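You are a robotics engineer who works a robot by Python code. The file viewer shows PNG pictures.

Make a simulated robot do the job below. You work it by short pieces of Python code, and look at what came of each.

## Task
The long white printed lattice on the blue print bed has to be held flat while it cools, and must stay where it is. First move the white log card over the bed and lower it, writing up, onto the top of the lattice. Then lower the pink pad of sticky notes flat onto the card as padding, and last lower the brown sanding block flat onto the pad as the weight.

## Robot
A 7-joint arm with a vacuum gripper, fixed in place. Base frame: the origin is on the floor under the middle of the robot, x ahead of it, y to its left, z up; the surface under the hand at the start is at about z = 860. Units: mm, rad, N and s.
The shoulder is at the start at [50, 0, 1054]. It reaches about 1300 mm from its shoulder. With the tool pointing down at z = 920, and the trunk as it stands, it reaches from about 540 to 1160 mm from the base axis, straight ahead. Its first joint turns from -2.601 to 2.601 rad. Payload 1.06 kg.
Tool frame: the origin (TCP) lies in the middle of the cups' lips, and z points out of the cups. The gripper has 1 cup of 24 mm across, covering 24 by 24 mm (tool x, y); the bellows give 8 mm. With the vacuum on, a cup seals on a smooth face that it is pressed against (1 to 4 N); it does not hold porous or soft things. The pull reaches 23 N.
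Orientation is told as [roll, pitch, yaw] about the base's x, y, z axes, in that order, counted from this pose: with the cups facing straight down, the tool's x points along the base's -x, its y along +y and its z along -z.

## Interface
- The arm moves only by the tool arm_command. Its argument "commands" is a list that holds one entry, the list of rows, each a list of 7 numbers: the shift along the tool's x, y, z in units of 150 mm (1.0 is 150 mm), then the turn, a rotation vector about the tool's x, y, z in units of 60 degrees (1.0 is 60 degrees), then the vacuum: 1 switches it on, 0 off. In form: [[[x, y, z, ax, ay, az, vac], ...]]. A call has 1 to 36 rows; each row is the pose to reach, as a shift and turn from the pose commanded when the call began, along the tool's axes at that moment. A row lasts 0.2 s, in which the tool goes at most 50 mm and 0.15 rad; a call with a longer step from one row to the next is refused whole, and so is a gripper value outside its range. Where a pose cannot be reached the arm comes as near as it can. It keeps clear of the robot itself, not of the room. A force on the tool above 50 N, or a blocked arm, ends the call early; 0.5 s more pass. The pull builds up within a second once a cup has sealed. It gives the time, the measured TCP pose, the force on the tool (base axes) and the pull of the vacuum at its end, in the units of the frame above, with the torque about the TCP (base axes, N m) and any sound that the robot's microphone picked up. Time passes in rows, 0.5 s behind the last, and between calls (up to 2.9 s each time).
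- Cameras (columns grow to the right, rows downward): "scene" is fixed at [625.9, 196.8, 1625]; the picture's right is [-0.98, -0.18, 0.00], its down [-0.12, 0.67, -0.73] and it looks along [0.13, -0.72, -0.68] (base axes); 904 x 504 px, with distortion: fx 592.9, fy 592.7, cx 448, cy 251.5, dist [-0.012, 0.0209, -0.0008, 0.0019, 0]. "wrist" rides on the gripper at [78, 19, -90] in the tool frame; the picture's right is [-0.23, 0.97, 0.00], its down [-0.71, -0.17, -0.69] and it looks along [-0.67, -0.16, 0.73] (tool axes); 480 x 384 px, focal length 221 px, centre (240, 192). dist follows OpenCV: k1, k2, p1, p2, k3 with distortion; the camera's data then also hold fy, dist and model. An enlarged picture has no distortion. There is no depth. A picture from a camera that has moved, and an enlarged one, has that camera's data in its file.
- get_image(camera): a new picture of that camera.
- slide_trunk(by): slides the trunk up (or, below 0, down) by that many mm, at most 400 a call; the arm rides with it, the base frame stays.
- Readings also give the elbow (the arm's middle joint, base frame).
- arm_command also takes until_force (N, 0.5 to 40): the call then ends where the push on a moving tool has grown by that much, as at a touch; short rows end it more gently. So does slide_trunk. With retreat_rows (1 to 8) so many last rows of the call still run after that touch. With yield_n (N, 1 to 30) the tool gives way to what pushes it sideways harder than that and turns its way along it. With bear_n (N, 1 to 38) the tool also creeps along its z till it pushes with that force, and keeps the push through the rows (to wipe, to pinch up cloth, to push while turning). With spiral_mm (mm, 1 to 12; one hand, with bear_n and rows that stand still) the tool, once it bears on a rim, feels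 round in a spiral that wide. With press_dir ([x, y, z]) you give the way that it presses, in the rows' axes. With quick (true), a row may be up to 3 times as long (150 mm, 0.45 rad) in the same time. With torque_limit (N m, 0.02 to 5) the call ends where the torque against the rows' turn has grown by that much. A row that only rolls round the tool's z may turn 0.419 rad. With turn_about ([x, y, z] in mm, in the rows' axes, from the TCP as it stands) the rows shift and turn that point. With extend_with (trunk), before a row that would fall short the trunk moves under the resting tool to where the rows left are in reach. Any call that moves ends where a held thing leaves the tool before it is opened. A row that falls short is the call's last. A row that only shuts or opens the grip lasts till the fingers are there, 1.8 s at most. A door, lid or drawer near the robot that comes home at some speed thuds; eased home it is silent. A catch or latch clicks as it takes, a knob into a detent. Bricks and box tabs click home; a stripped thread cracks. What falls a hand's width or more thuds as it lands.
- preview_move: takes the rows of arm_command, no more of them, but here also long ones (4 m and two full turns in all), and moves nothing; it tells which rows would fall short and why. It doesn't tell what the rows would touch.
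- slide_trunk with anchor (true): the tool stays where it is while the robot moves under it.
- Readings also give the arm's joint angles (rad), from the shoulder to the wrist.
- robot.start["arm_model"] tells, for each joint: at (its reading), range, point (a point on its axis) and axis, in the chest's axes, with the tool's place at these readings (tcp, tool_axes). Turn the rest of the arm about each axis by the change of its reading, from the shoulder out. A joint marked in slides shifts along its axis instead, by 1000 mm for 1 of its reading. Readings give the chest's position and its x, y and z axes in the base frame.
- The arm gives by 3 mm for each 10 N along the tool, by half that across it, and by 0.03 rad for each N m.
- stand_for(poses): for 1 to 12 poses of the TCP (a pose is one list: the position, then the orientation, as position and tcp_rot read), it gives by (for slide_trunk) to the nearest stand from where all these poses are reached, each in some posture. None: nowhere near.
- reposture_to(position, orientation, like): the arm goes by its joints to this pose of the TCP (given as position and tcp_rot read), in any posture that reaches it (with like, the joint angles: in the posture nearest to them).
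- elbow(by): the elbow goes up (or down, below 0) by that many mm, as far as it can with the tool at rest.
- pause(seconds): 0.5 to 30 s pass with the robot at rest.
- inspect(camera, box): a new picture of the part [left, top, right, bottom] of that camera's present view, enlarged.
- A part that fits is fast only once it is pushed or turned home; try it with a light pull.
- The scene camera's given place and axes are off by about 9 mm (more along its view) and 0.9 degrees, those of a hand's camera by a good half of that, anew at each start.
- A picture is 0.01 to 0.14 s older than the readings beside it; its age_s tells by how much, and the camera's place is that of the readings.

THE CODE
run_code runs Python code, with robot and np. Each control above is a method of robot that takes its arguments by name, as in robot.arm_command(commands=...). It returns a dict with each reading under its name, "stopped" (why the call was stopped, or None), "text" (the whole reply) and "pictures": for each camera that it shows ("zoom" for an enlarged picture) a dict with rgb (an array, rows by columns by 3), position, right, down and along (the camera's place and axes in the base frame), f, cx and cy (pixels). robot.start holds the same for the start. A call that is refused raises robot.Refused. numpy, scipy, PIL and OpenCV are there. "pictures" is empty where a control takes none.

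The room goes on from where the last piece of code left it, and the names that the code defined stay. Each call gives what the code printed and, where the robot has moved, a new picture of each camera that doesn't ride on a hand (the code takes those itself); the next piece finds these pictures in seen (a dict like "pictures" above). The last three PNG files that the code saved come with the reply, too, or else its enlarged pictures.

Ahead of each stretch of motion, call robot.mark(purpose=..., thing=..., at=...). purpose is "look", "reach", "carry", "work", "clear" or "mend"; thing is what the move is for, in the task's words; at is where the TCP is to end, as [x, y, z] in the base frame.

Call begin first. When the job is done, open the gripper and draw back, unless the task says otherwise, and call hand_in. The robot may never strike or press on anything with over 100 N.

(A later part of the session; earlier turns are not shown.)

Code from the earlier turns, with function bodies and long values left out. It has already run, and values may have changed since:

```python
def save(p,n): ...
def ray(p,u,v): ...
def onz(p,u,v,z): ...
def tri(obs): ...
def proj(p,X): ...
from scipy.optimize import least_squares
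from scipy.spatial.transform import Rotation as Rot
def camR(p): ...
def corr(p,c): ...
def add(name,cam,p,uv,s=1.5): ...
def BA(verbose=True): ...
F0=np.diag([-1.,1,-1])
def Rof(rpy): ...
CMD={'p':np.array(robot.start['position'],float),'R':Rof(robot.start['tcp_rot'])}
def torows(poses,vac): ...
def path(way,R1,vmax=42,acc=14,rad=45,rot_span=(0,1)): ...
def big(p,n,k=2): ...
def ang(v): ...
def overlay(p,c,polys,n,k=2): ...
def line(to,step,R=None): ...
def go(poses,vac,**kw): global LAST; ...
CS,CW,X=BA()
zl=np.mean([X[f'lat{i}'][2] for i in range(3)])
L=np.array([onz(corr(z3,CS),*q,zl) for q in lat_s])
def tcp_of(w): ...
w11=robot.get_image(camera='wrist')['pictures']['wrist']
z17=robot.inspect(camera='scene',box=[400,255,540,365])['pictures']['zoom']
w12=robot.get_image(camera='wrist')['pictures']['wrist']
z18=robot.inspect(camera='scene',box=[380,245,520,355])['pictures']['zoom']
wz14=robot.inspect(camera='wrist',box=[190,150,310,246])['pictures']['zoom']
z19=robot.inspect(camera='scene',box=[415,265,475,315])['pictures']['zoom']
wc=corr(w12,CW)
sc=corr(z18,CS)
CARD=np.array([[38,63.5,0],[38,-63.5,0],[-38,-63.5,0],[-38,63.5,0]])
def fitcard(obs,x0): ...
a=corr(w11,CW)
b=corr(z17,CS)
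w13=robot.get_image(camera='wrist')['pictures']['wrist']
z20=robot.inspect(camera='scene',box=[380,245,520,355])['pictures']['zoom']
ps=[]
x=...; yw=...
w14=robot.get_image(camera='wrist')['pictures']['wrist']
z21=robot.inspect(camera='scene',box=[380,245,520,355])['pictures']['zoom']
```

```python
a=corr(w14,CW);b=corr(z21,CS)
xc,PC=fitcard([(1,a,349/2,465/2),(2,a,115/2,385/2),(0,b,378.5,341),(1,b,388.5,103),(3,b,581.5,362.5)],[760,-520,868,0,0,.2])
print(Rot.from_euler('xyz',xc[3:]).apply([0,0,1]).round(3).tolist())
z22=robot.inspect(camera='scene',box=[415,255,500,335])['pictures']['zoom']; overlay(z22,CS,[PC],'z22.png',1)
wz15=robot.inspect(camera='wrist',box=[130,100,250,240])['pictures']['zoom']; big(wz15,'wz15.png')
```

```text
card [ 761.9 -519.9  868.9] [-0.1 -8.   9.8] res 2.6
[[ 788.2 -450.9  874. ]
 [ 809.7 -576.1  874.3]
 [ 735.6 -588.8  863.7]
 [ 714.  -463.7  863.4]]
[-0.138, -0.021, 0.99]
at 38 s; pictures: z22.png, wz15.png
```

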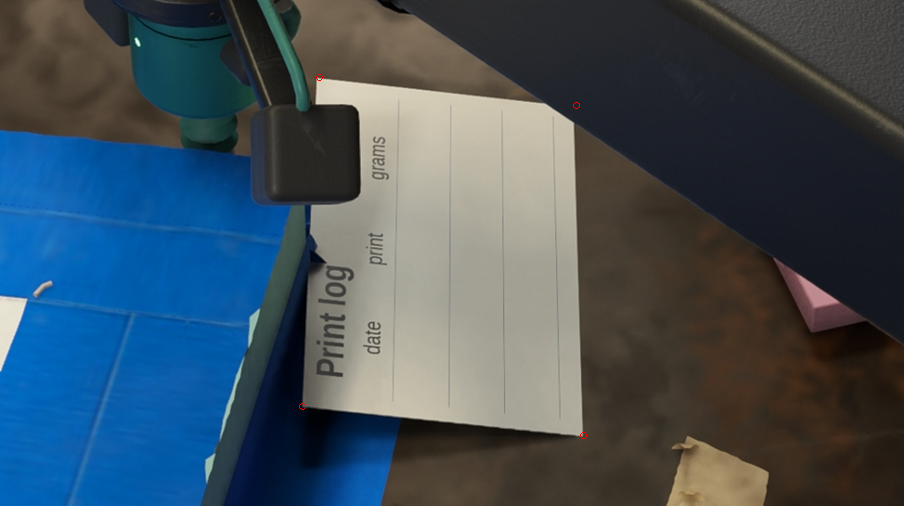

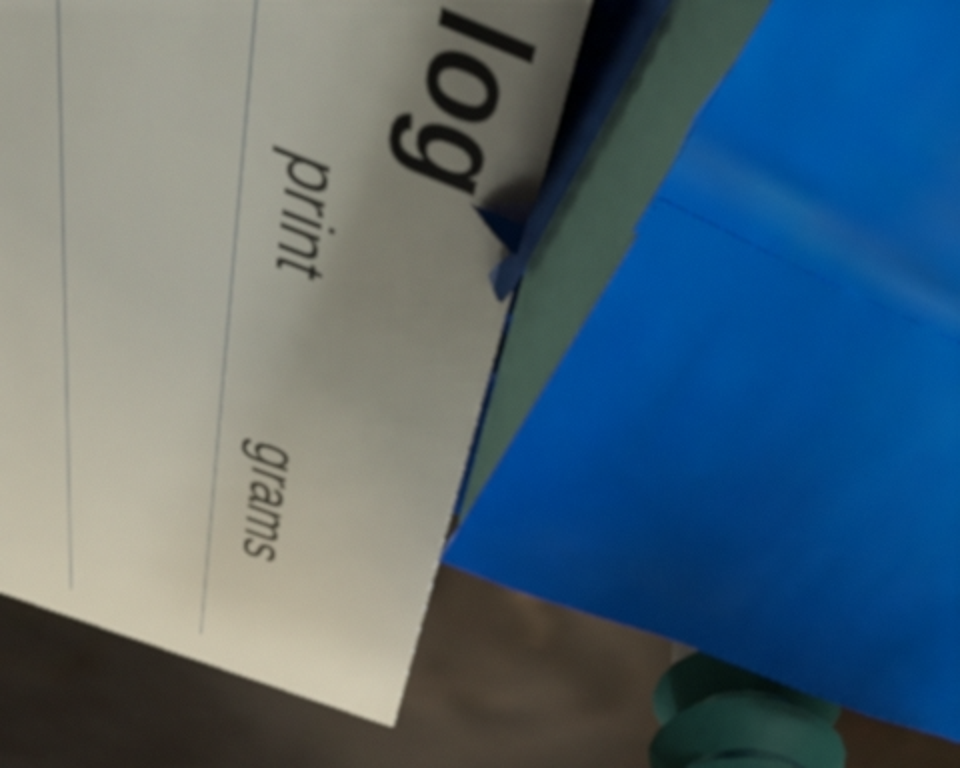

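```python
def fit2(obs,x0):
    def res(x):
        P=x[:3]+Rot.from_euler('xyz',x[3:6]).apply(CARD)
        r=[proj(p,P[i]-(x[6:9] if w else 0))-[u,v] for i,w,p,u,v in obs]
        return np.r_[np.concatenate(r),x[6:9]/1.5,(P[2:,2]-860.8)/0.5]
    s=least_squares(res,np.r_[x0,0,0,0],x_scale=[1,1,1,.02,.02,.02,1,1,1]);x=s.x
    print(x[:3],np.degrees(x[3:6]),x[6:],np.abs(s.fun).max());return x[:6]
xc=fit2([(1,1,a,349/2,465/2),(2,1,a,115/2,385/2),(0,0,b,378.5,341),(1,0,b,388.5,103),(3,0,b,581.5,362.5)],xc)
nC=Rot.from_euler('xyz',xc[3:]).apply([0,0,1]);ax=np.cross([0,0,1],nC)
Rg=Rot.from_rotvec(ax/np.linalg.norm(ax)*np.arccos(nC[2])).as_matrix()@Rof([0,0,-0.8])
g=xc[:3].copy()
robot.mark(purpose='reach',thing='white log card',at=[float(v) for v in g])
ps=path([[826,-527,905],g+nC*38+[0,-2,0],g+nC*12],Rg,acc=8,rad=22,rot_span=(0.3,0.9))
r=go(ps,0)
r=go(line(g-nC*6,2.0),0,until_force=1.5)
w15=robot.get_image(camera='wrist')['pictures']['wrist'];big(w15,'w15.png');print(tcp_of(w15))
z23=robot.inspect(camera='scene',box=[415,255,500,335])['pictures']['zoom']; save(z23,'z23.png')
```

```text
[ 762.5 -521.8  866.4] [-0.  -8.5 10. ] [ 1.7  0.9 -1.1] 1.1365054088045314
t: 40.1
position: [760.6, -519.1, 877.3]
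tcp_rot: [0.121, -0.075, -0.804]
ft_force: [-0.4, -0.6, -0.1]
moment: [-0.01, 0.02, -0.02]
pull: 0.1
joint angles: [0.656, 1.587, 0.18, 0.204, 0.108, -1.496, 0.143]
elbow: [652.4, -466.4, 1064.9]
joints allow a turn about the tool's z of: [2.793, -3.142]
trunk travel left (down, up): [-549.0, 161.0]
chest position: [0.2, 0.9, 1053.7]
chest axes: [[1.0, 0.0, 0.0], [0.0, 1.0, 0.0001], [0.0, -0.0001, 1.0]]
t: 42.3
position: [762.4, -520.0, 864.7]
tcp_rot: [0.12, -0.073, -0.805]
ft_force: [-0.7, 0.5, 2.1]
moment: [-0.02, -0.02, 0.01]
pull: 0.1
joint angles: [0.654, 1.573, 0.18, 0.206, 0.106, -1.482, 0.141]
elbow: [656.8, -465.1, 1055.0]
joints allow a turn about the tool's z of: [2.793, -3.142]
trunk travel left (down, up): [-549.0, 161.0]
chest position: [0.1, 1.0, 1053.7]
chest axes: [[1.0, 0.0, 0.0001], [0.0, 1.0, 0.0], [-0.0001, 0.0, 1.0]]
stopped in row 8: the force on the tool changed by as much as was asked; the commanded pose now lies on the row's line, as far along as the tool got
(array([ 762.9, -521.7,  863.4]), [0.1181, -0.0764, -0.8065])
at 42 s; pictures: scene, w15.png, z23.png
```

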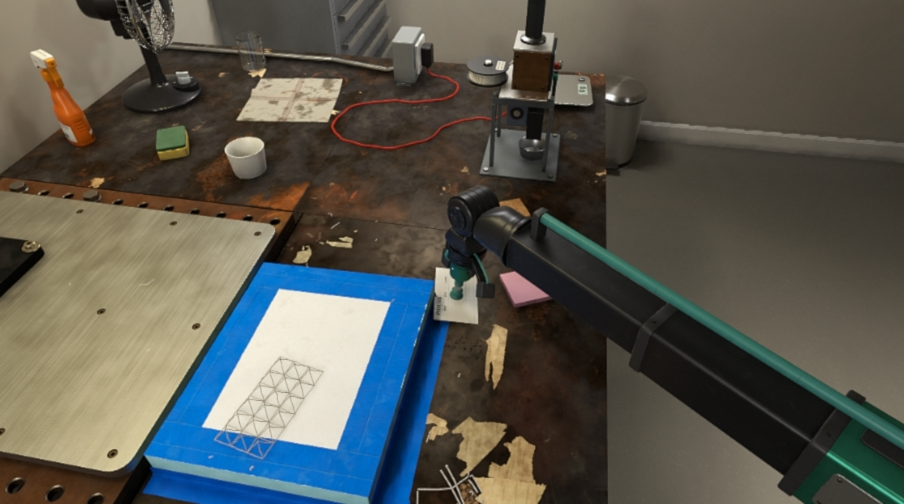

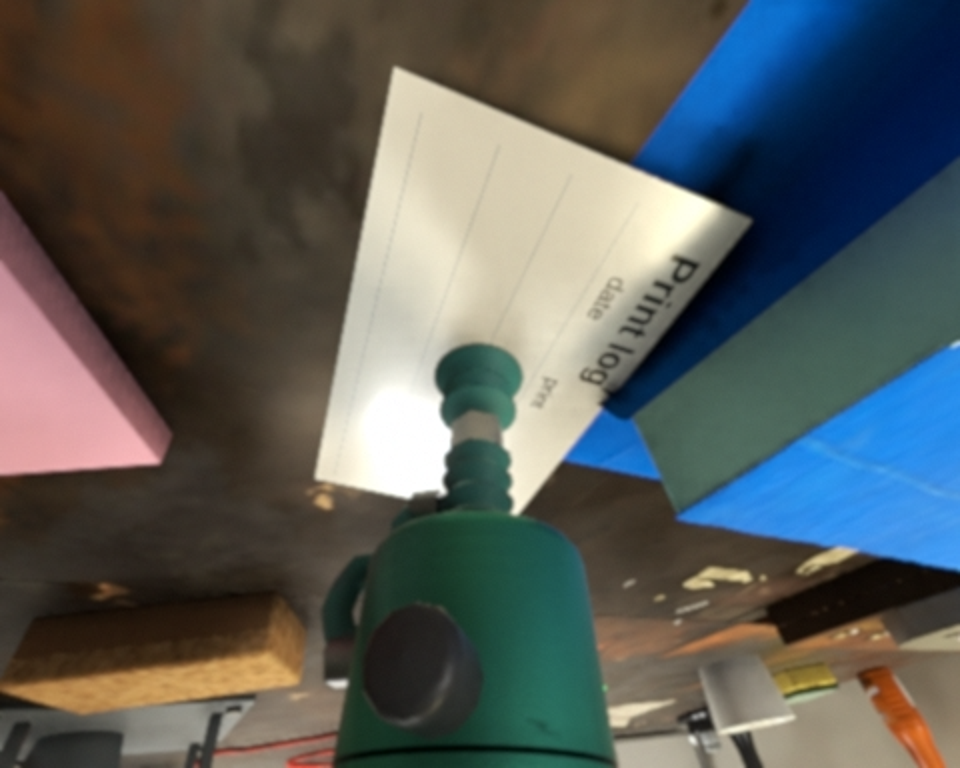

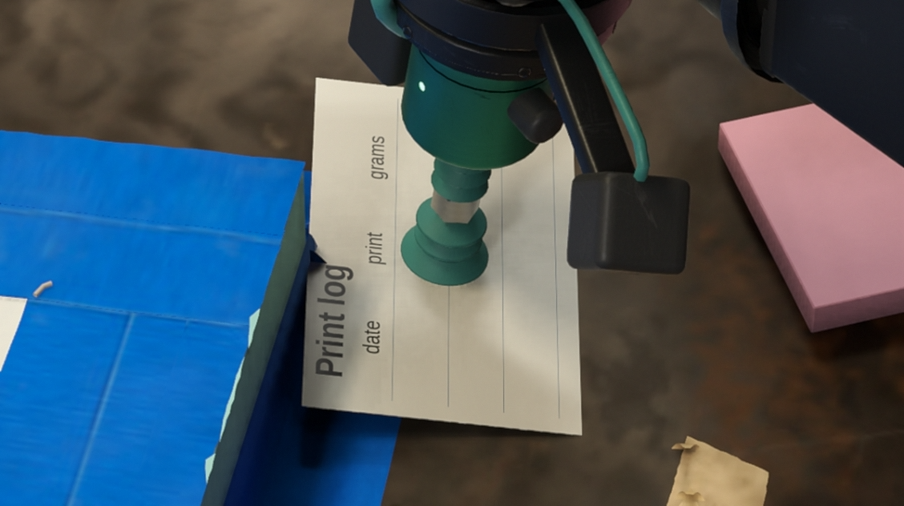

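```python
r=go([(CMD['p'],CMD['R'])]*2,1)
w16=robot.get_image(camera='wrist')['pictures']['wrist'];big(w16,'w16.png');print(tcp_of(w16))
z24=robot.inspect(camera='scene',box=[415,255,500,335])['pictures']['zoom']; save(z24,'z24.png')
z25=robot.inspect(camera='scene',box=[205,350,335,466])['pictures']['zoom']; overlay(z25,CS,[L],'z25.png',1)
```

```text
t: 43.5
position: [762.4, -520.0, 864.9]
tcp_rot: [0.12, -0.073, -0.805]
ft_force: [0.5, 0.4, 0.9]
mean force: [0.2, -0.09, 0.7]
moment: [-0.01, 0.02, 0.0]
pull: 8.2
joint angles: [0.654, 1.573, 0.18, 0.204, 0.106, -1.482, 0.141]
elbow: [656.8, -465.1, 1055.0]
joints allow a turn about the tool's z of: [2.793, -3.142]
trunk travel left (down, up): [-549.0, 161.0]
chest position: [0.1, 1.0, 1053.7]
chest axes: [[1.0, 0.0, 0.0001], [0.0, 1.0, 0.0], [-0.0001, 0.0, 1.0]]
(array([ 762.8, -521.7,  863.6]), [0.118, -0.0766, -0.8064])
at 44 s; pictures: scene, w16.png, z24.png, z25.png
```

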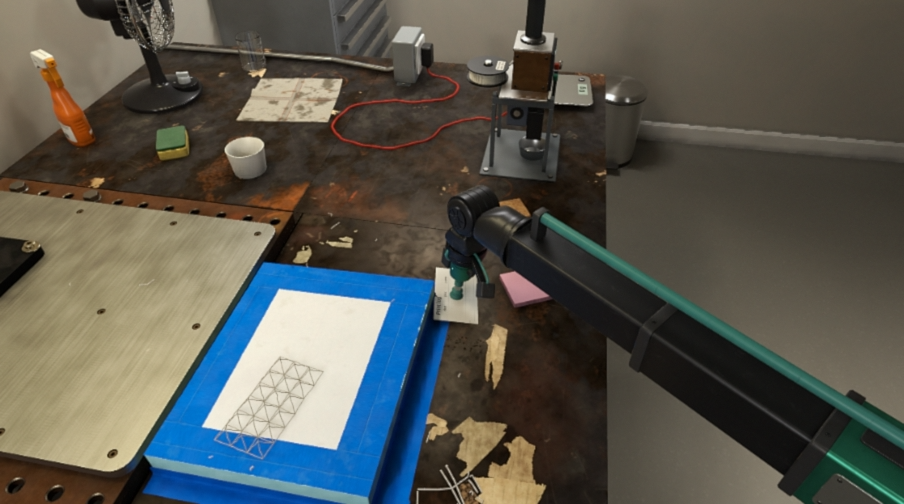

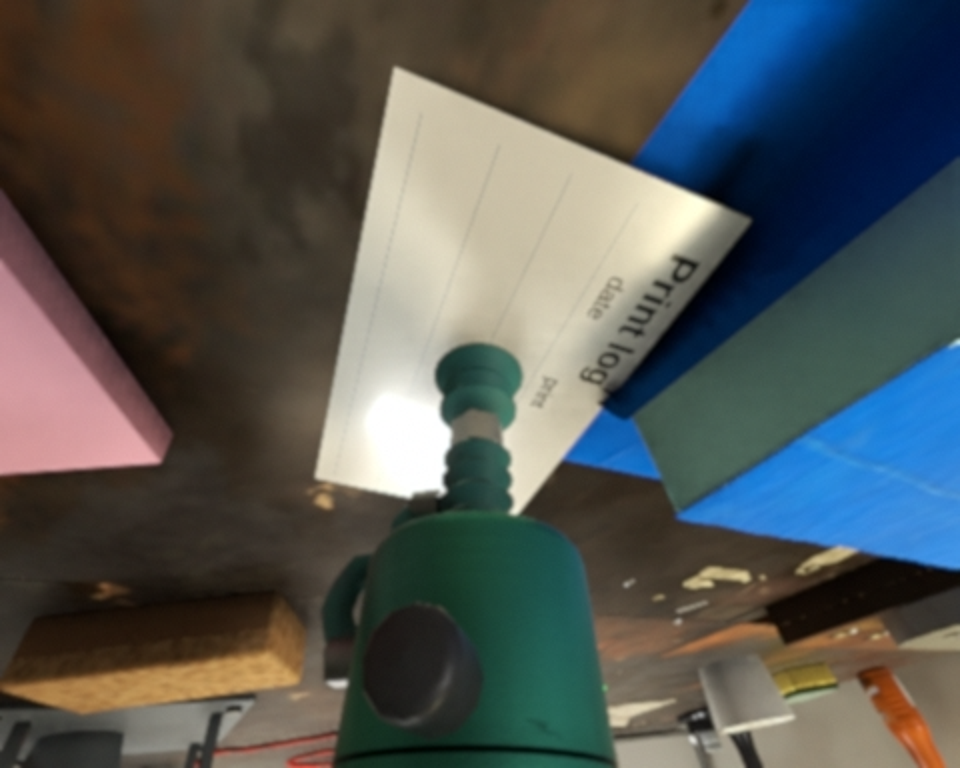

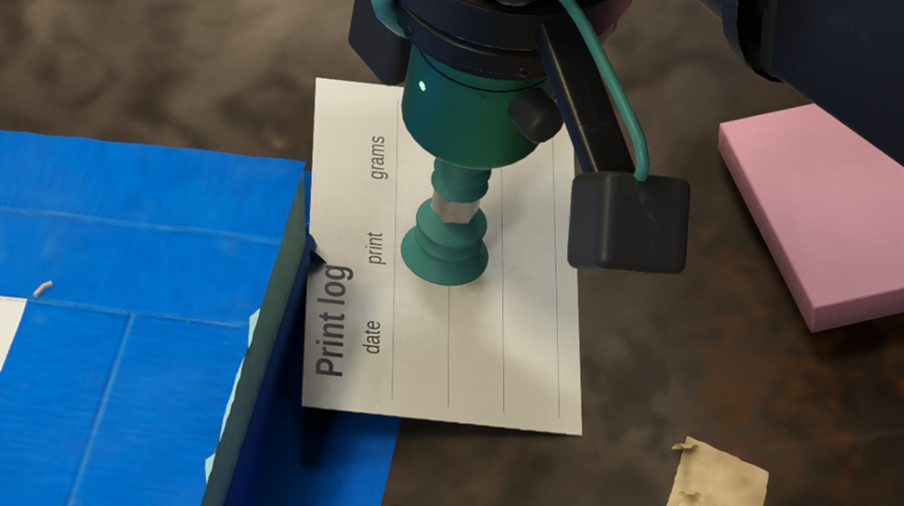

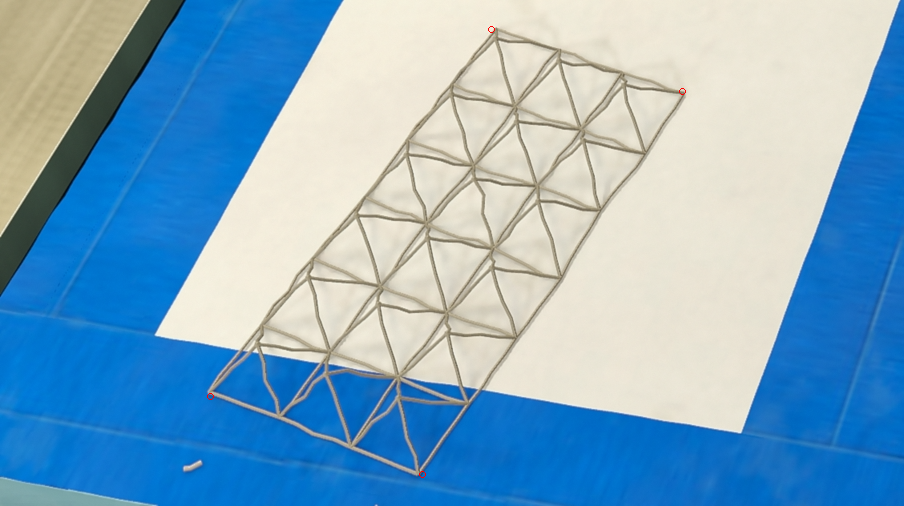

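```python
L0=L.copy()
L=np.array([onz(corr(z25,CS),*q,zl) for q in [(495.5,29),(684,93),(418.5,473.5),(209,393)]]);latC=L.mean(0);latA=ang(L[3]-L[0]+L[2]-L[1]);print(latC,latA)
yaw2=-0.8+np.radians(latA-100.0)
robot.mark(purpose='carry',thing='white log card',at=[float(latC[0]),float(latC[1]),927.])
ps=path([[744,-525,965],[latC[0],latC[1],990],[latC[0],latC[1],938]],Rof([0,0,yaw2]),vmax=36,acc=7,rad=45,rot_span=(0.13,0.85))
r=go(ps,1)
w17=robot.get_image(camera='wrist')['pictures']['wrist'];print(tcp_of(w17))
def rect(c,a,hx,hy): return np.array(c)+Rot.from_euler('z',np.radians(a-90)).apply([[hx,hy,0],[hx,-hy,0],[-hx,-hy,0],[-hx,hy,0]])
T=rect([latC[0],latC[1],tcp_of(w17)[0][2]],latA,38,63.5)
overlay(w17,CW,[L,T],'w17.png')
z26=robot.inspect(camera='scene',box=[205,350,335,466])['pictures']['zoom']; overlay(z26,CS,[L,T],'z26.png',1)
```

```text
[ 973.6 -221.6  911. ] 78.13107143653127
t: 47.9
position: [973.7, -221.4, 936.4]
tcp_rot: [-0.001, 0.007, -1.184]
ft_force: [-0.6, 0.2, -0.3]
moment: [0.0, -0.02, -0.01]
pull: 8.0
joint angles: [0.236, 1.649, 0.225, 0.248, 0.005, -1.655, 0.946]
elbow: [877.7, -198.6, 1122.3]
joints allow a turn about the tool's z of: [1.92, -3.84]
trunk travel left (down, up): [-549.0, 161.0]
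chest position: [0.2, 1.1, 1053.7]
chest axes: [[1.0, 0.0, 0.0], [0.0, 1.0, -0.0001], [0.0, 0.0001, 1.0]]
(array([ 972.1, -220.8,  936.6]), [-0.0011, 0.0057, -1.1833])
at 48 s; pictures: scene, w17.png, z26.png
```

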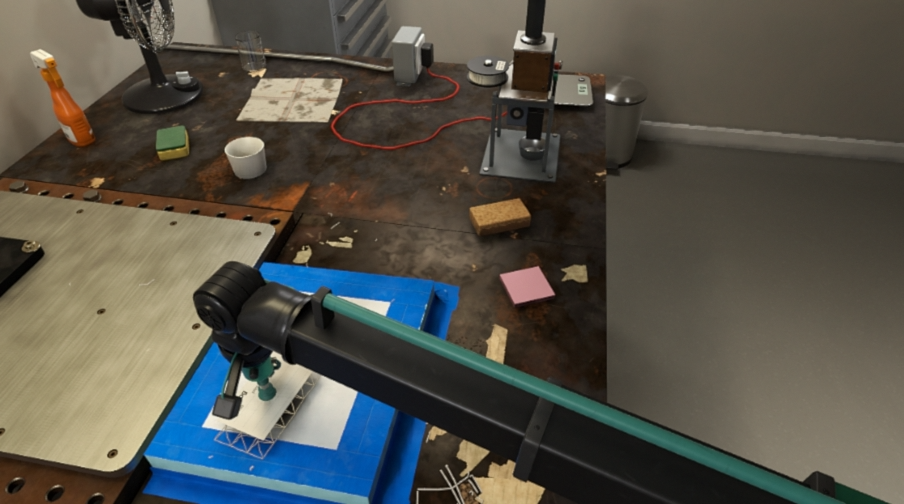

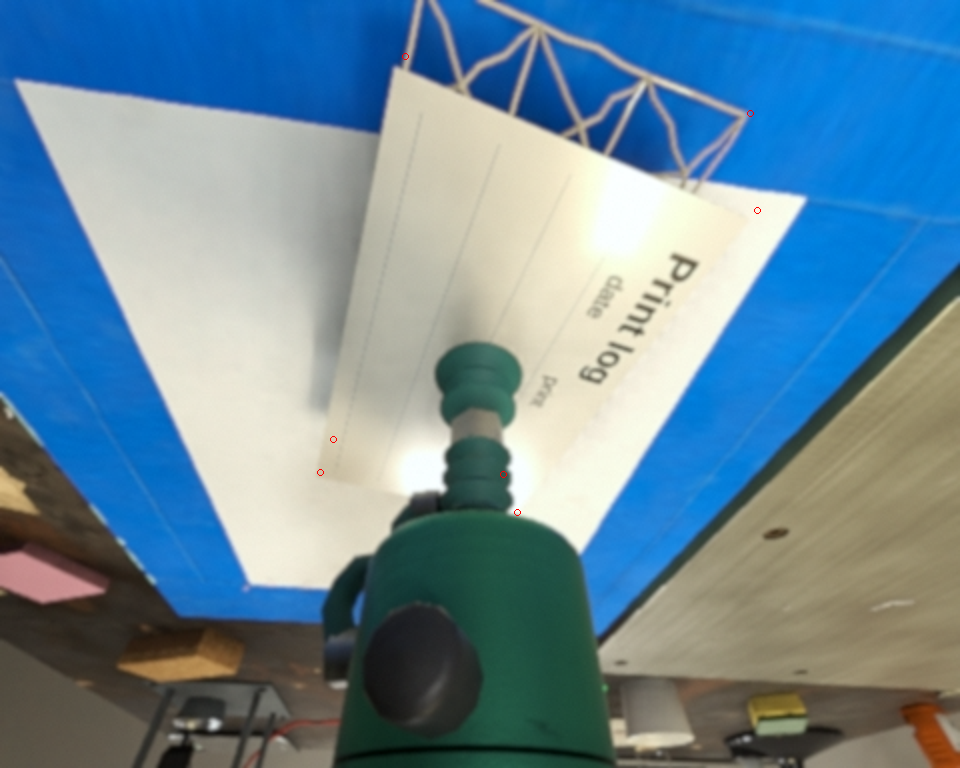

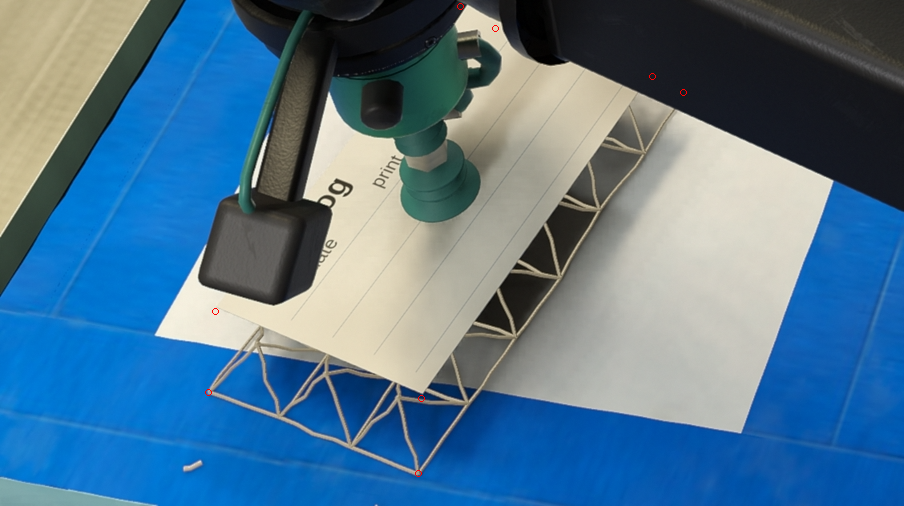

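```python
a=corr(w17,CW);b=corr(z26,CS)
c3=tri([(a,394/2,67/2),(b,423,393)]);l3=tri([(a,745/2,117/2),(b,209,393)]);print(c3,T[3],l3,L[3])
off=np.clip((T[3]-c3[0])[:2]-0.5*(L[3]-l3[0])[:2],-2.5,2.5);print(off)
tx,ty=CMD['p'][:2]+0.8*off
robot.mark(purpose='carry',thing='white log card',at=[float(tx),float(ty),926.])
ps=[(np.array([tx,ty,z]),CMD['R']) for z in [935.5,933,931,929.5,928,926.5,925,923.5,922]]
r=go(ps,1,until_force=1.3)
CMD['p']=np.array([tx,ty,CMD['p'][2]])
w18=robot.get_image(camera='wrist')['pictures']['wrist'];print(tcp_of(w18))
T=rect([latC[0],latC[1],927],latA,38,63.5)
overlay(w18,CW,[L,T],'w18.png')
z27=robot.inspect(camera='scene',box=[205,350,335,466])['pictures']['zoom']; overlay(z27,CS,[L,T],'z27.png',1)
```

```text
(array([ 948.2, -152.5,  939.4]), [0.6, 0.6]) [ 949.5 -151.7  936.6] (array([1027.5, -155.2,  908.6]), [0.4, 0.4]) [1026.6 -154.1  911. ]
[1.7 0.3]
t: 49.9
position: [974.5, -219.9, 926.4]
tcp_rot: [-0.001, 0.007, -1.184]
ft_force: [0.2, -0.2, 0.3]
moment: [0.02, -0.01, 0.0]
pull: 7.8
joint angles: [0.236, 1.639, 0.225, 0.248, 0.005, -1.646, 0.948]
elbow: [878.0, -200.7, 1111.0]
joints allow a turn about the tool's z of: [1.92, -3.84]
trunk travel left (down, up): [-549.0, 161.0]
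chest position: [0.1, 1.0, 1053.7]
chest axes: [[1.0, 0.0, 0.0001], [0.0, 1.0, 0.0], [-0.0001, 0.0, 1.0]]
stopped in row 8: the force on the tool changed by as much as was asked; the commanded pose now lies on the row's line, as far along as the tool got
(array([ 972.1, -221.3,  926.6]), [-0.0006, 0.0061, -1.1832])
at 50 s; pictures: scene, w18.png, z27.png
```

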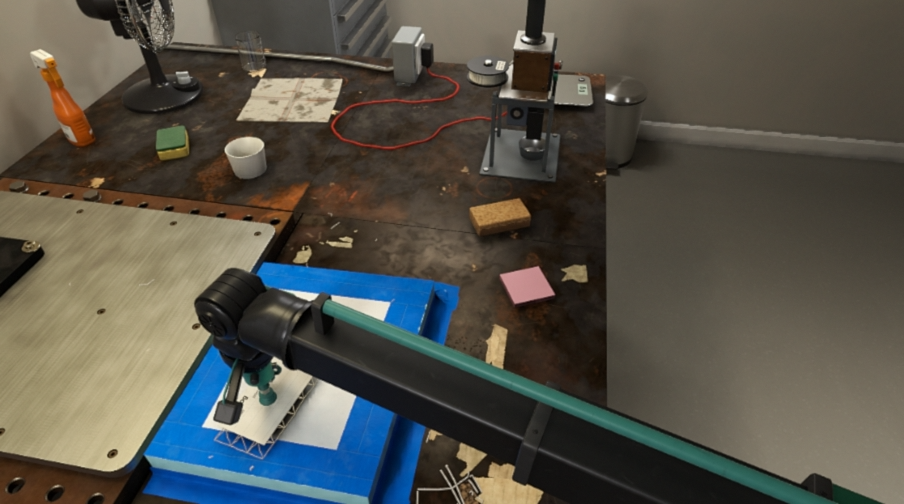

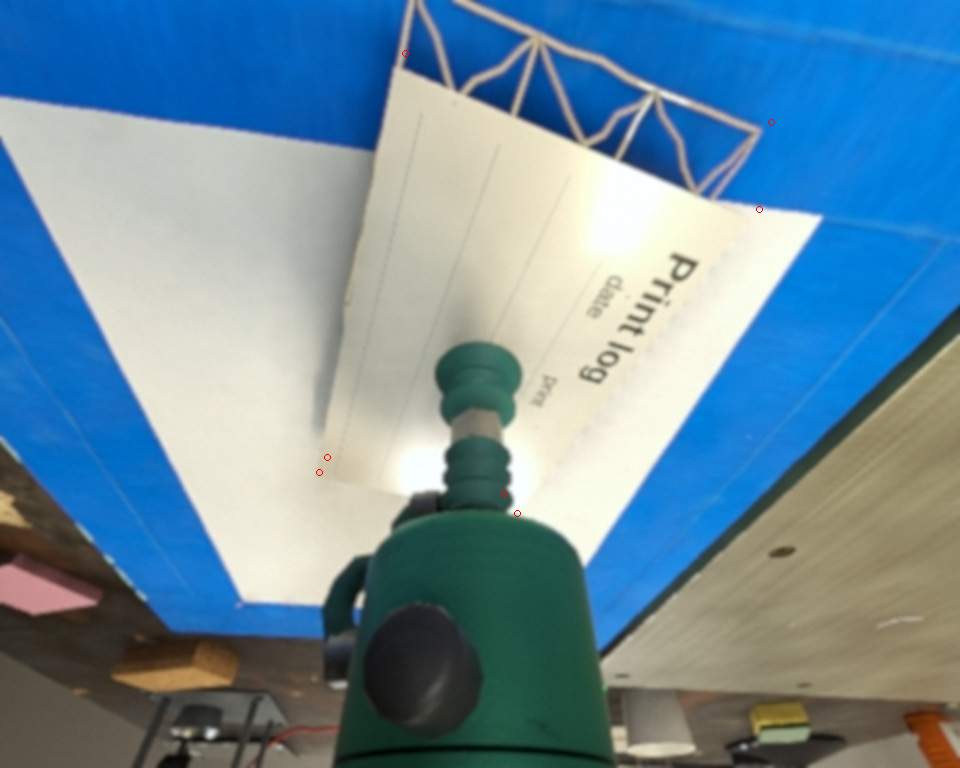

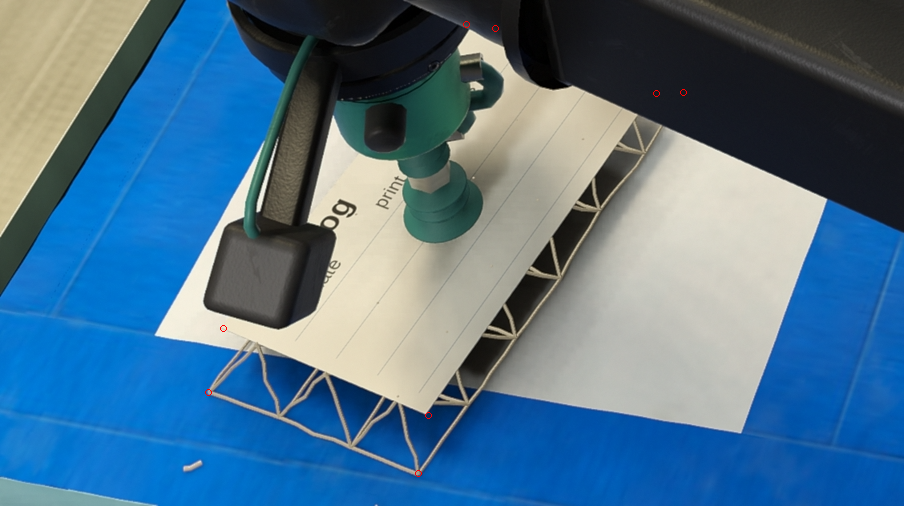

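```python
robot.mark(purpose='clear',thing='white log card',at=[float(tx),float(ty),926.5])
r=go([(CMD['p'],CMD['R'])],0)
PAD=np.array([X[f'pad{i}'] for i in range(4)]);padC=PAD.mean(0);padA=ang(PAD[0]-PAD[1]+PAD[3]-PAD[2])
BLK=np.array([X[f'blk{i}'] for i in range(4)]);blkC=BLK.mean(0);blkA=ang(BLK[0]-BLK[1]+BLK[3]-BLK[2])
print(padC,padA,blkC,blkA)
if r['pull']<0.6:
    robot.mark(purpose='reach',thing='pink pad of sticky notes',at=[float(v) for v in padC])
    ps=path([[tx,ty,985],[padC[0],padC[1],955],[padC[0],padC[1],884]],CMD['R'],vmax=40,acc=8,rad=45)
    r=go(ps,0)
    w19=robot.get_image(camera='wrist')['pictures']['wrist'];print(tcp_of(w19));overlay(w19,CW,[PAD,BLK],'w19.png')
    z28=robot.inspect(camera='scene',box=[205,350,335,466])['pictures']['zoom']; overlay(z28,CS,[L,T],'z28.png',1)
    z29=robot.inspect(camera='scene',box=[450,170,620,320])['pictures']['zoom']; overlay(z29,CS,[PAD,BLK],'z29.png',1)
```

```text
t: 50.7
position: [974.5, -219.9, 926.6]
tcp_rot: [-0.001, 0.007, -1.184]
ft_force: [0.5, -0.1, 0.5]
mean force: [0.09, 0.18, 0.34]
moment: [0.01, -0.02, 0.01]
pull: 0.1
joint angles: [0.236, 1.639, 0.225, 0.248, 0.005, -1.646, 0.948]
elbow: [878.0, -200.7, 1111.0]
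joints allow a turn about the tool's z of: [1.92, -3.84]
trunk travel left (down, up): [-549.0, 161.0]
chest position: [0.2, 1.0, 1053.7]
chest axes: [[1.0, 0.0, 0.0], [0.0, 1.0, 0.0], [0.0, 0.0, 1.0]]
[ 641.9 -566.   870.2] 27.01274168829487 [ 713.1 -742.8  888. ] 27.3226431827748
t: 55.2
position: [641.7, -565.0, 885.1]
tcp_rot: [-0.001, 0.007, -1.184]
ft_force: [-0.5, -0.4, -0.6]
moment: [0.02, 0.0, 0.0]
pull: 0.1
joint angles: [0.763, 1.599, 0.161, 0.18, 0.002, -1.606, 0.421]
elbow: [570.3, -497.2, 1075.2]
joints allow a turn about the tool's z of: [2.443, -3.316]
trunk travel left (down, up): [-549.0, 161.0]
chest position: [0.1, 1.0, 1053.7]
chest axes: [[1.0, 0.0, 0.0001], [0.0, 1.0, 0.0], [-0.0001, 0.0, 1.0]]
(array([ 638.8, -565.1,  884.2]), [-0.003, 0.0064, -1.1837])
at 55 s; pictures: scene, w19.png, z28.png, z29.png
```

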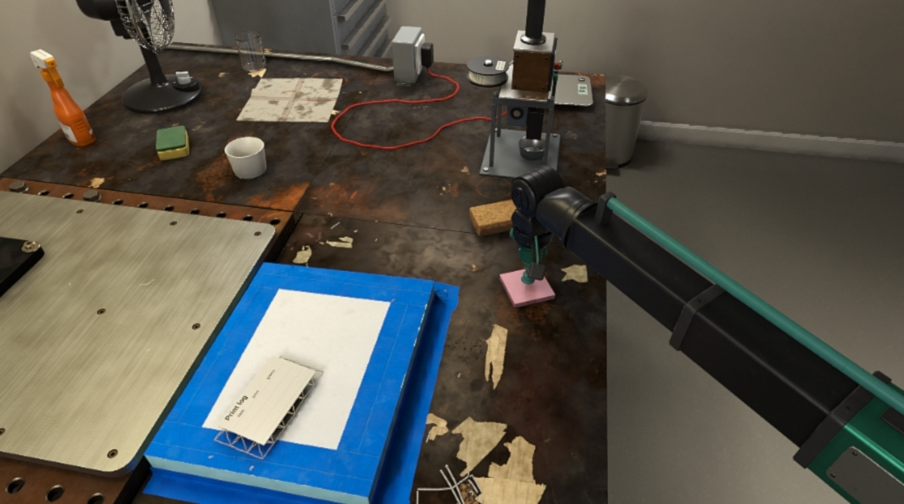

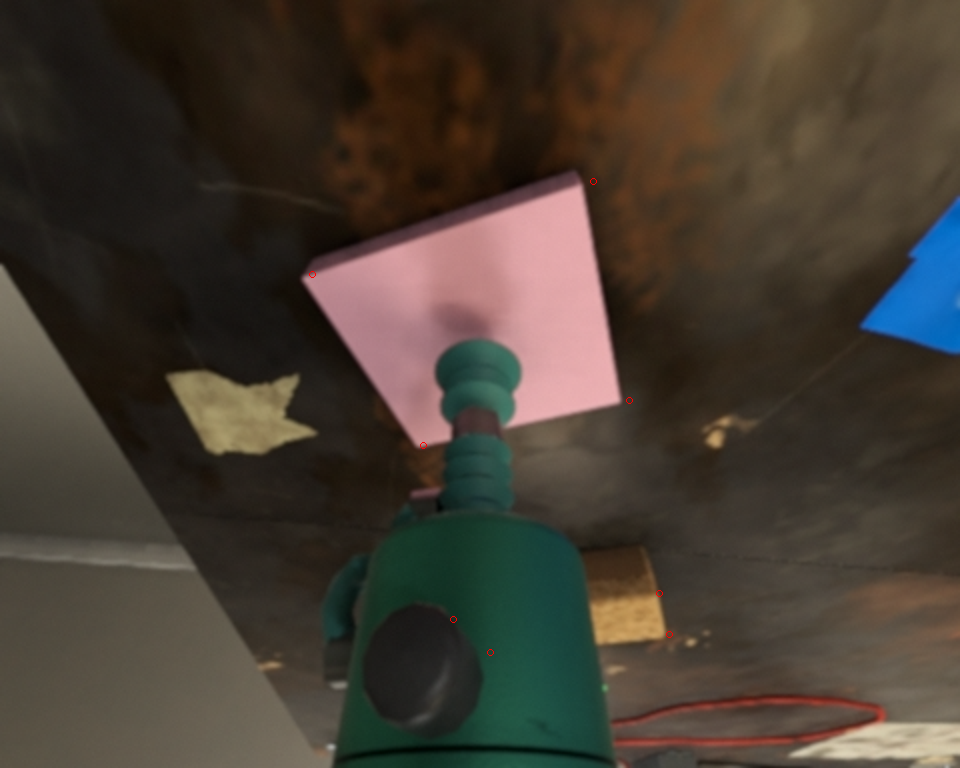

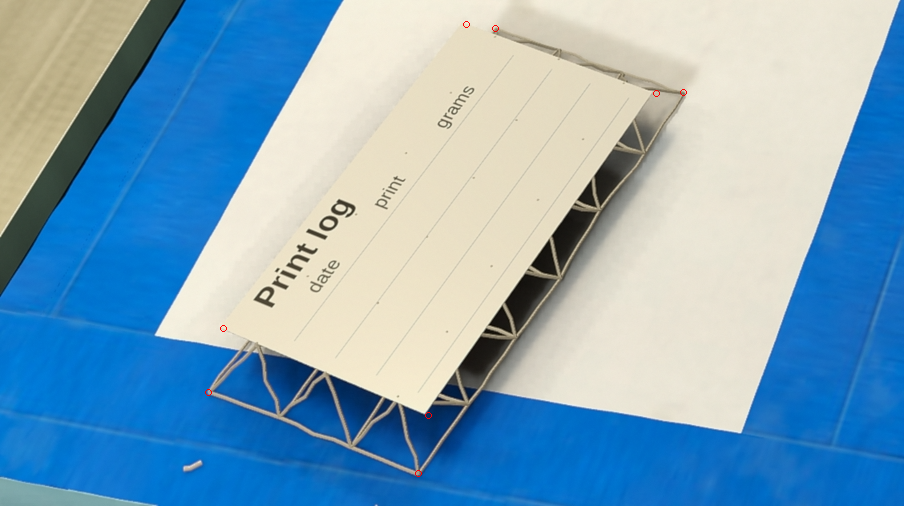

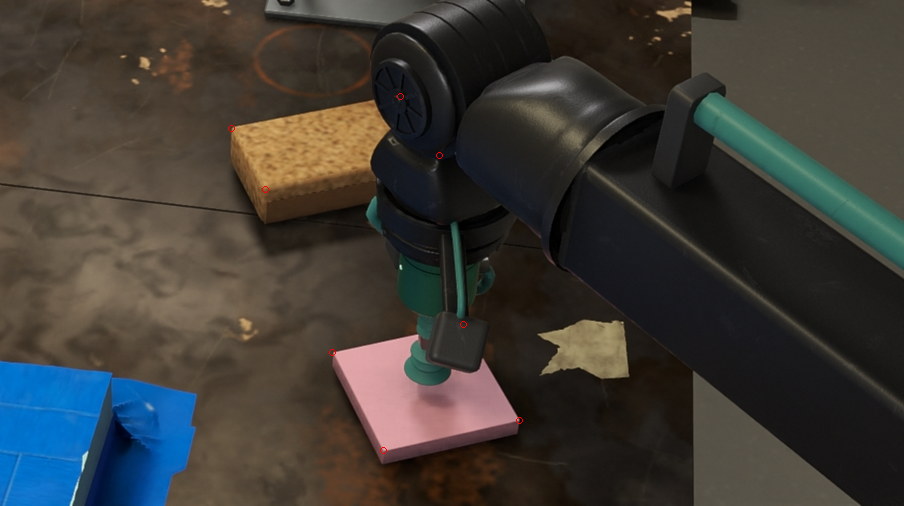

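```python
a=corr(w19,CW);Pw=np.array([onz(a,u/2,v/2,870.2) for u,v in [(622,402),(416,448),(302,278),(582,182)]]);print(Pw.mean(0)-tcp_of(w19)[0])
r=go(line([CMD['p'][0],CMD['p'][1],862],2.5),0,until_force=2.0)
r=go([(CMD['p'],CMD['R'])],1)
w20=robot.get_image(camera='wrist')['pictures']['wrist'];print(tcp_of(w20));big(w20,'w20.png')
```

```text
[  0.6  -2.1 -14. ]
t: 57.5
position: [640.3, -564.8, 867.6]
tcp_rot: [-0.001, 0.007, -1.184]
ft_force: [0.6, 0.4, 1.6]
moment: [0.02, 0.02, 0.03]
pull: 0.1
joint angles: [0.763, 1.578, 0.159, 0.178, 0.002, -1.585, 0.421]
elbow: [569.4, -495.7, 1059.8]
joints allow a turn about the tool's z of: [2.443, -3.316]
trunk travel left (down, up): [-550.0, 160.0]
chest position: [0.1, 1.0, 1053.7]
chest axes: [[1.0, 0.0, 0.0001], [0.0, 1.0, -0.0001], [-0.0001, 0.0001, 1.0]]
stopped in row 9: the force on the tool changed by as much as was asked; the commanded pose now lies on the row's line, as far along as the tool got
t: 58.3
position: [640.2, -564.8, 867.8]
tcp_rot: [-0.001, 0.007, -1.184]
ft_force: [0.2, 0.4, 1.0]
mean force: [0.04, -0.05, 1.31]
moment: [-0.02, 0.0, -0.02]
pull: 23.1
joint angles: [0.763, 1.578, 0.159, 0.178, 0.002, -1.587, 0.421]
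elbow: [569.4, -495.7, 1059.8]
joints allow a turn about the tool's z of: [2.443, -3.316]
trunk travel left (down, up): [-550.0, 160.0]
chest position: [0.1, 1.1, 1053.7]
chest axes: [[1.0, 0.0, 0.0001], [0.0, 1.0, -0.0001], [-0.0001, 0.0001, 1.0]]
(array([ 639.1, -563.8,  866.3]), [-0.0022, 0.0058, -1.1836])
at 58 s; pictures: scene, w20.png
```

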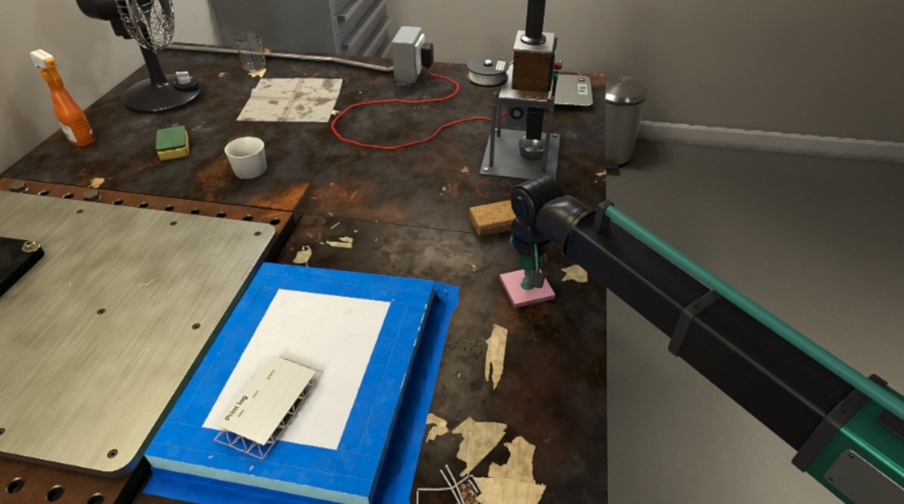

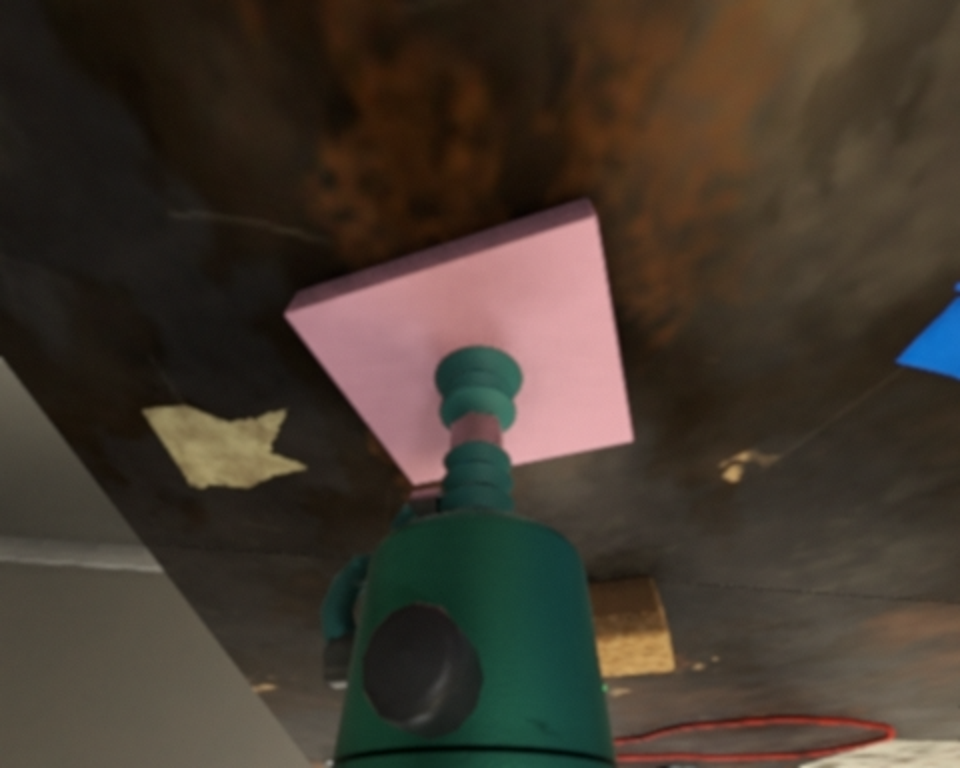

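```python
a=corr(w20,CW);t20=tcp_of(w20)[0]
Pw=np.array([onz(a,u/2,v/2,869.5) for u,v in [(634,441),(412,486),(284,315),(597,214)]]);offP=Pw.mean(0)-t20;padA2=ang(Pw[0]-Pw[1]+Pw[3]-Pw[2])
print(offP,padA2,[np.linalg.norm(Pw[i]-Pw[(i+1)%4]).round(1) for i in range(4)])
dyaw=np.radians(latA-(padA+padA2)/2);yaw3=yaw2+dyaw
stackC=np.array([974.0,-222.2])
t=stackC-Rot.from_euler('z',dyaw).apply(offP)[:2];print(t)
robot.mark(purpose='carry',thing='pink pad of sticky notes',at=[float(t[0]),float(t[1]),936.5])
ps=path([[CMD['p'][0],CMD['p'][1],980],[t[0],t[1],1000],[t[0],t[1],949]],Rof([0,0,yaw3]),vmax=38,acc=7,rad=50,rot_span=(0.08,0.85))
r=go(ps,1)
w21=robot.get_image(camera='wrist')['pictures']['wrist'];print(tcp_of(w21))
TP=rect([*stackC,tcp_of(w21)[0][2]],latA,38,38)
overlay(w21,CW,[T,TP],'w21.png')
z30=robot.inspect(camera='scene',box=[205,350,335,466])['pictures']['zoom']; overlay(z30,CS,[L,T,TP],'z30.png',1)
```

```text
[ 1.  -2.4  3.2] 27.420675722196982 [np.float64(76.9), np.float64(76.0), np.float64(76.0), np.float64(76.1)]
[ 971.5 -221.4]
t: 63.2
position: [970.9, -219.3, 946.6]
tcp_rot: [0.006, 0.001, -0.295]
ft_force: [-0.1, -0.3, -0.5]
moment: [0.0, 0.0, -0.04]
pull: 23.2
joint angles: [0.236, 1.662, 0.227, 0.244, 0.005, -1.66, 0.059]
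elbow: [874.4, -198.0, 1132.5]
joints allow a turn about the tool's z of: [2.793, -2.967]
trunk travel left (down, up): [-550.0, 160.0]
chest position: [0.2, 1.0, 1053.7]
chest axes: [[1.0, 0.0, 0.0], [0.0, 1.0, 0.0], [0.0, 0.0, 1.0]]
(array([ 971.7, -221.2,  947.3]), [0.0044, -0.0028, -0.2948])
at 63 s; pictures: scene, w21.png, z30.png
```

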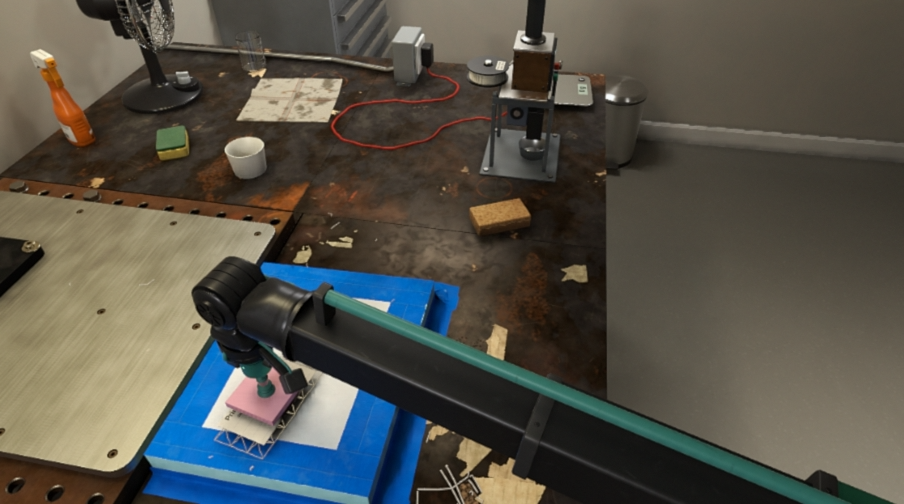

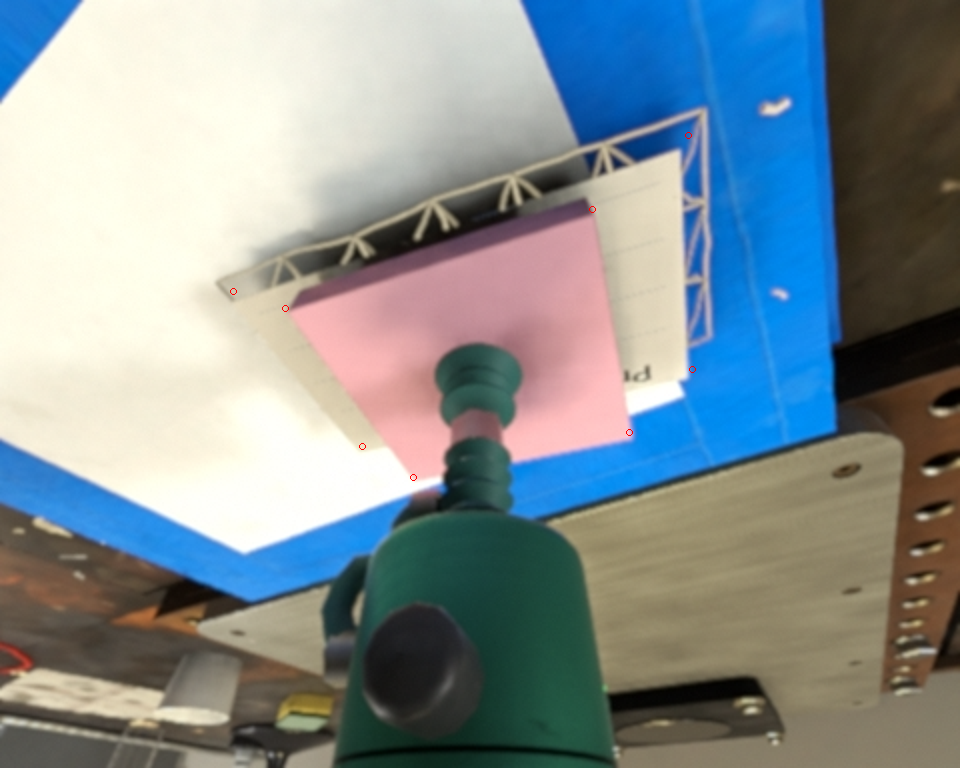

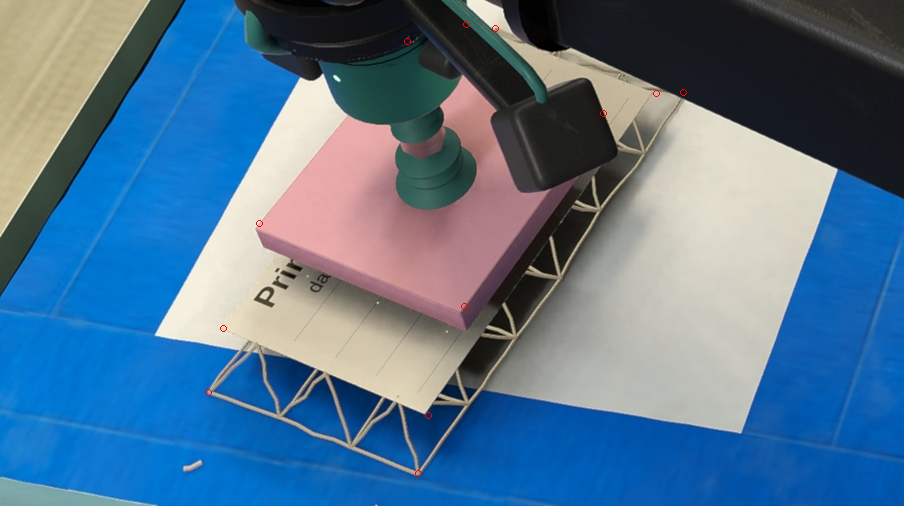

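```python
r=go(line([CMD['p'][0],CMD['p'][1],930],1.6),1,until_force=1.5)
w22=robot.get_image(camera='wrist')['pictures']['wrist'];print(tcp_of(w22));big(w22,'w22.png')
TP=rect([*stackC,936.5],latA,38,38)
z31=robot.inspect(camera='scene',box=[205,350,335,466])['pictures']['zoom']; overlay(z31,CS,[L,T,TP],'z31.png',1)
z32=robot.inspect(camera='scene',box=[450,170,620,320])['pictures']['zoom']; overlay(z32,CS,[BLK],'z32.png',1)
```

```text
t: 65.6
position: [972.0, -220.1, 935.3]
tcp_rot: [0.004, 0.001, -0.293]
ft_force: [0.7, -0.1, 0.6]
moment: [-0.06, 0.03, 0.04]
pull: 23.0
joint angles: [0.236, 1.649, 0.227, 0.244, 0.003, -1.649, 0.059]
elbow: [874.5, -200.1, 1122.6]
joints allow a turn about the tool's z of: [2.793, -2.967]
trunk travel left (down, up): [-549.0, 161.0]
chest position: [0.1, 1.1, 1053.7]
chest axes: [[1.0, 0.0, 0.0001], [0.0, 1.0, -0.0001], [-0.0001, 0.0001, 1.0]]
stopped in row 10: the force on the tool changed by as much as was asked; the commanded pose now lies on the row's line, as far along as the tool got
(array([ 970.4, -221.7,  936.7]), [0.0031, -0.002, -0.2962])
at 66 s; pictures: scene, w22.png, z31.png, z32.png
```

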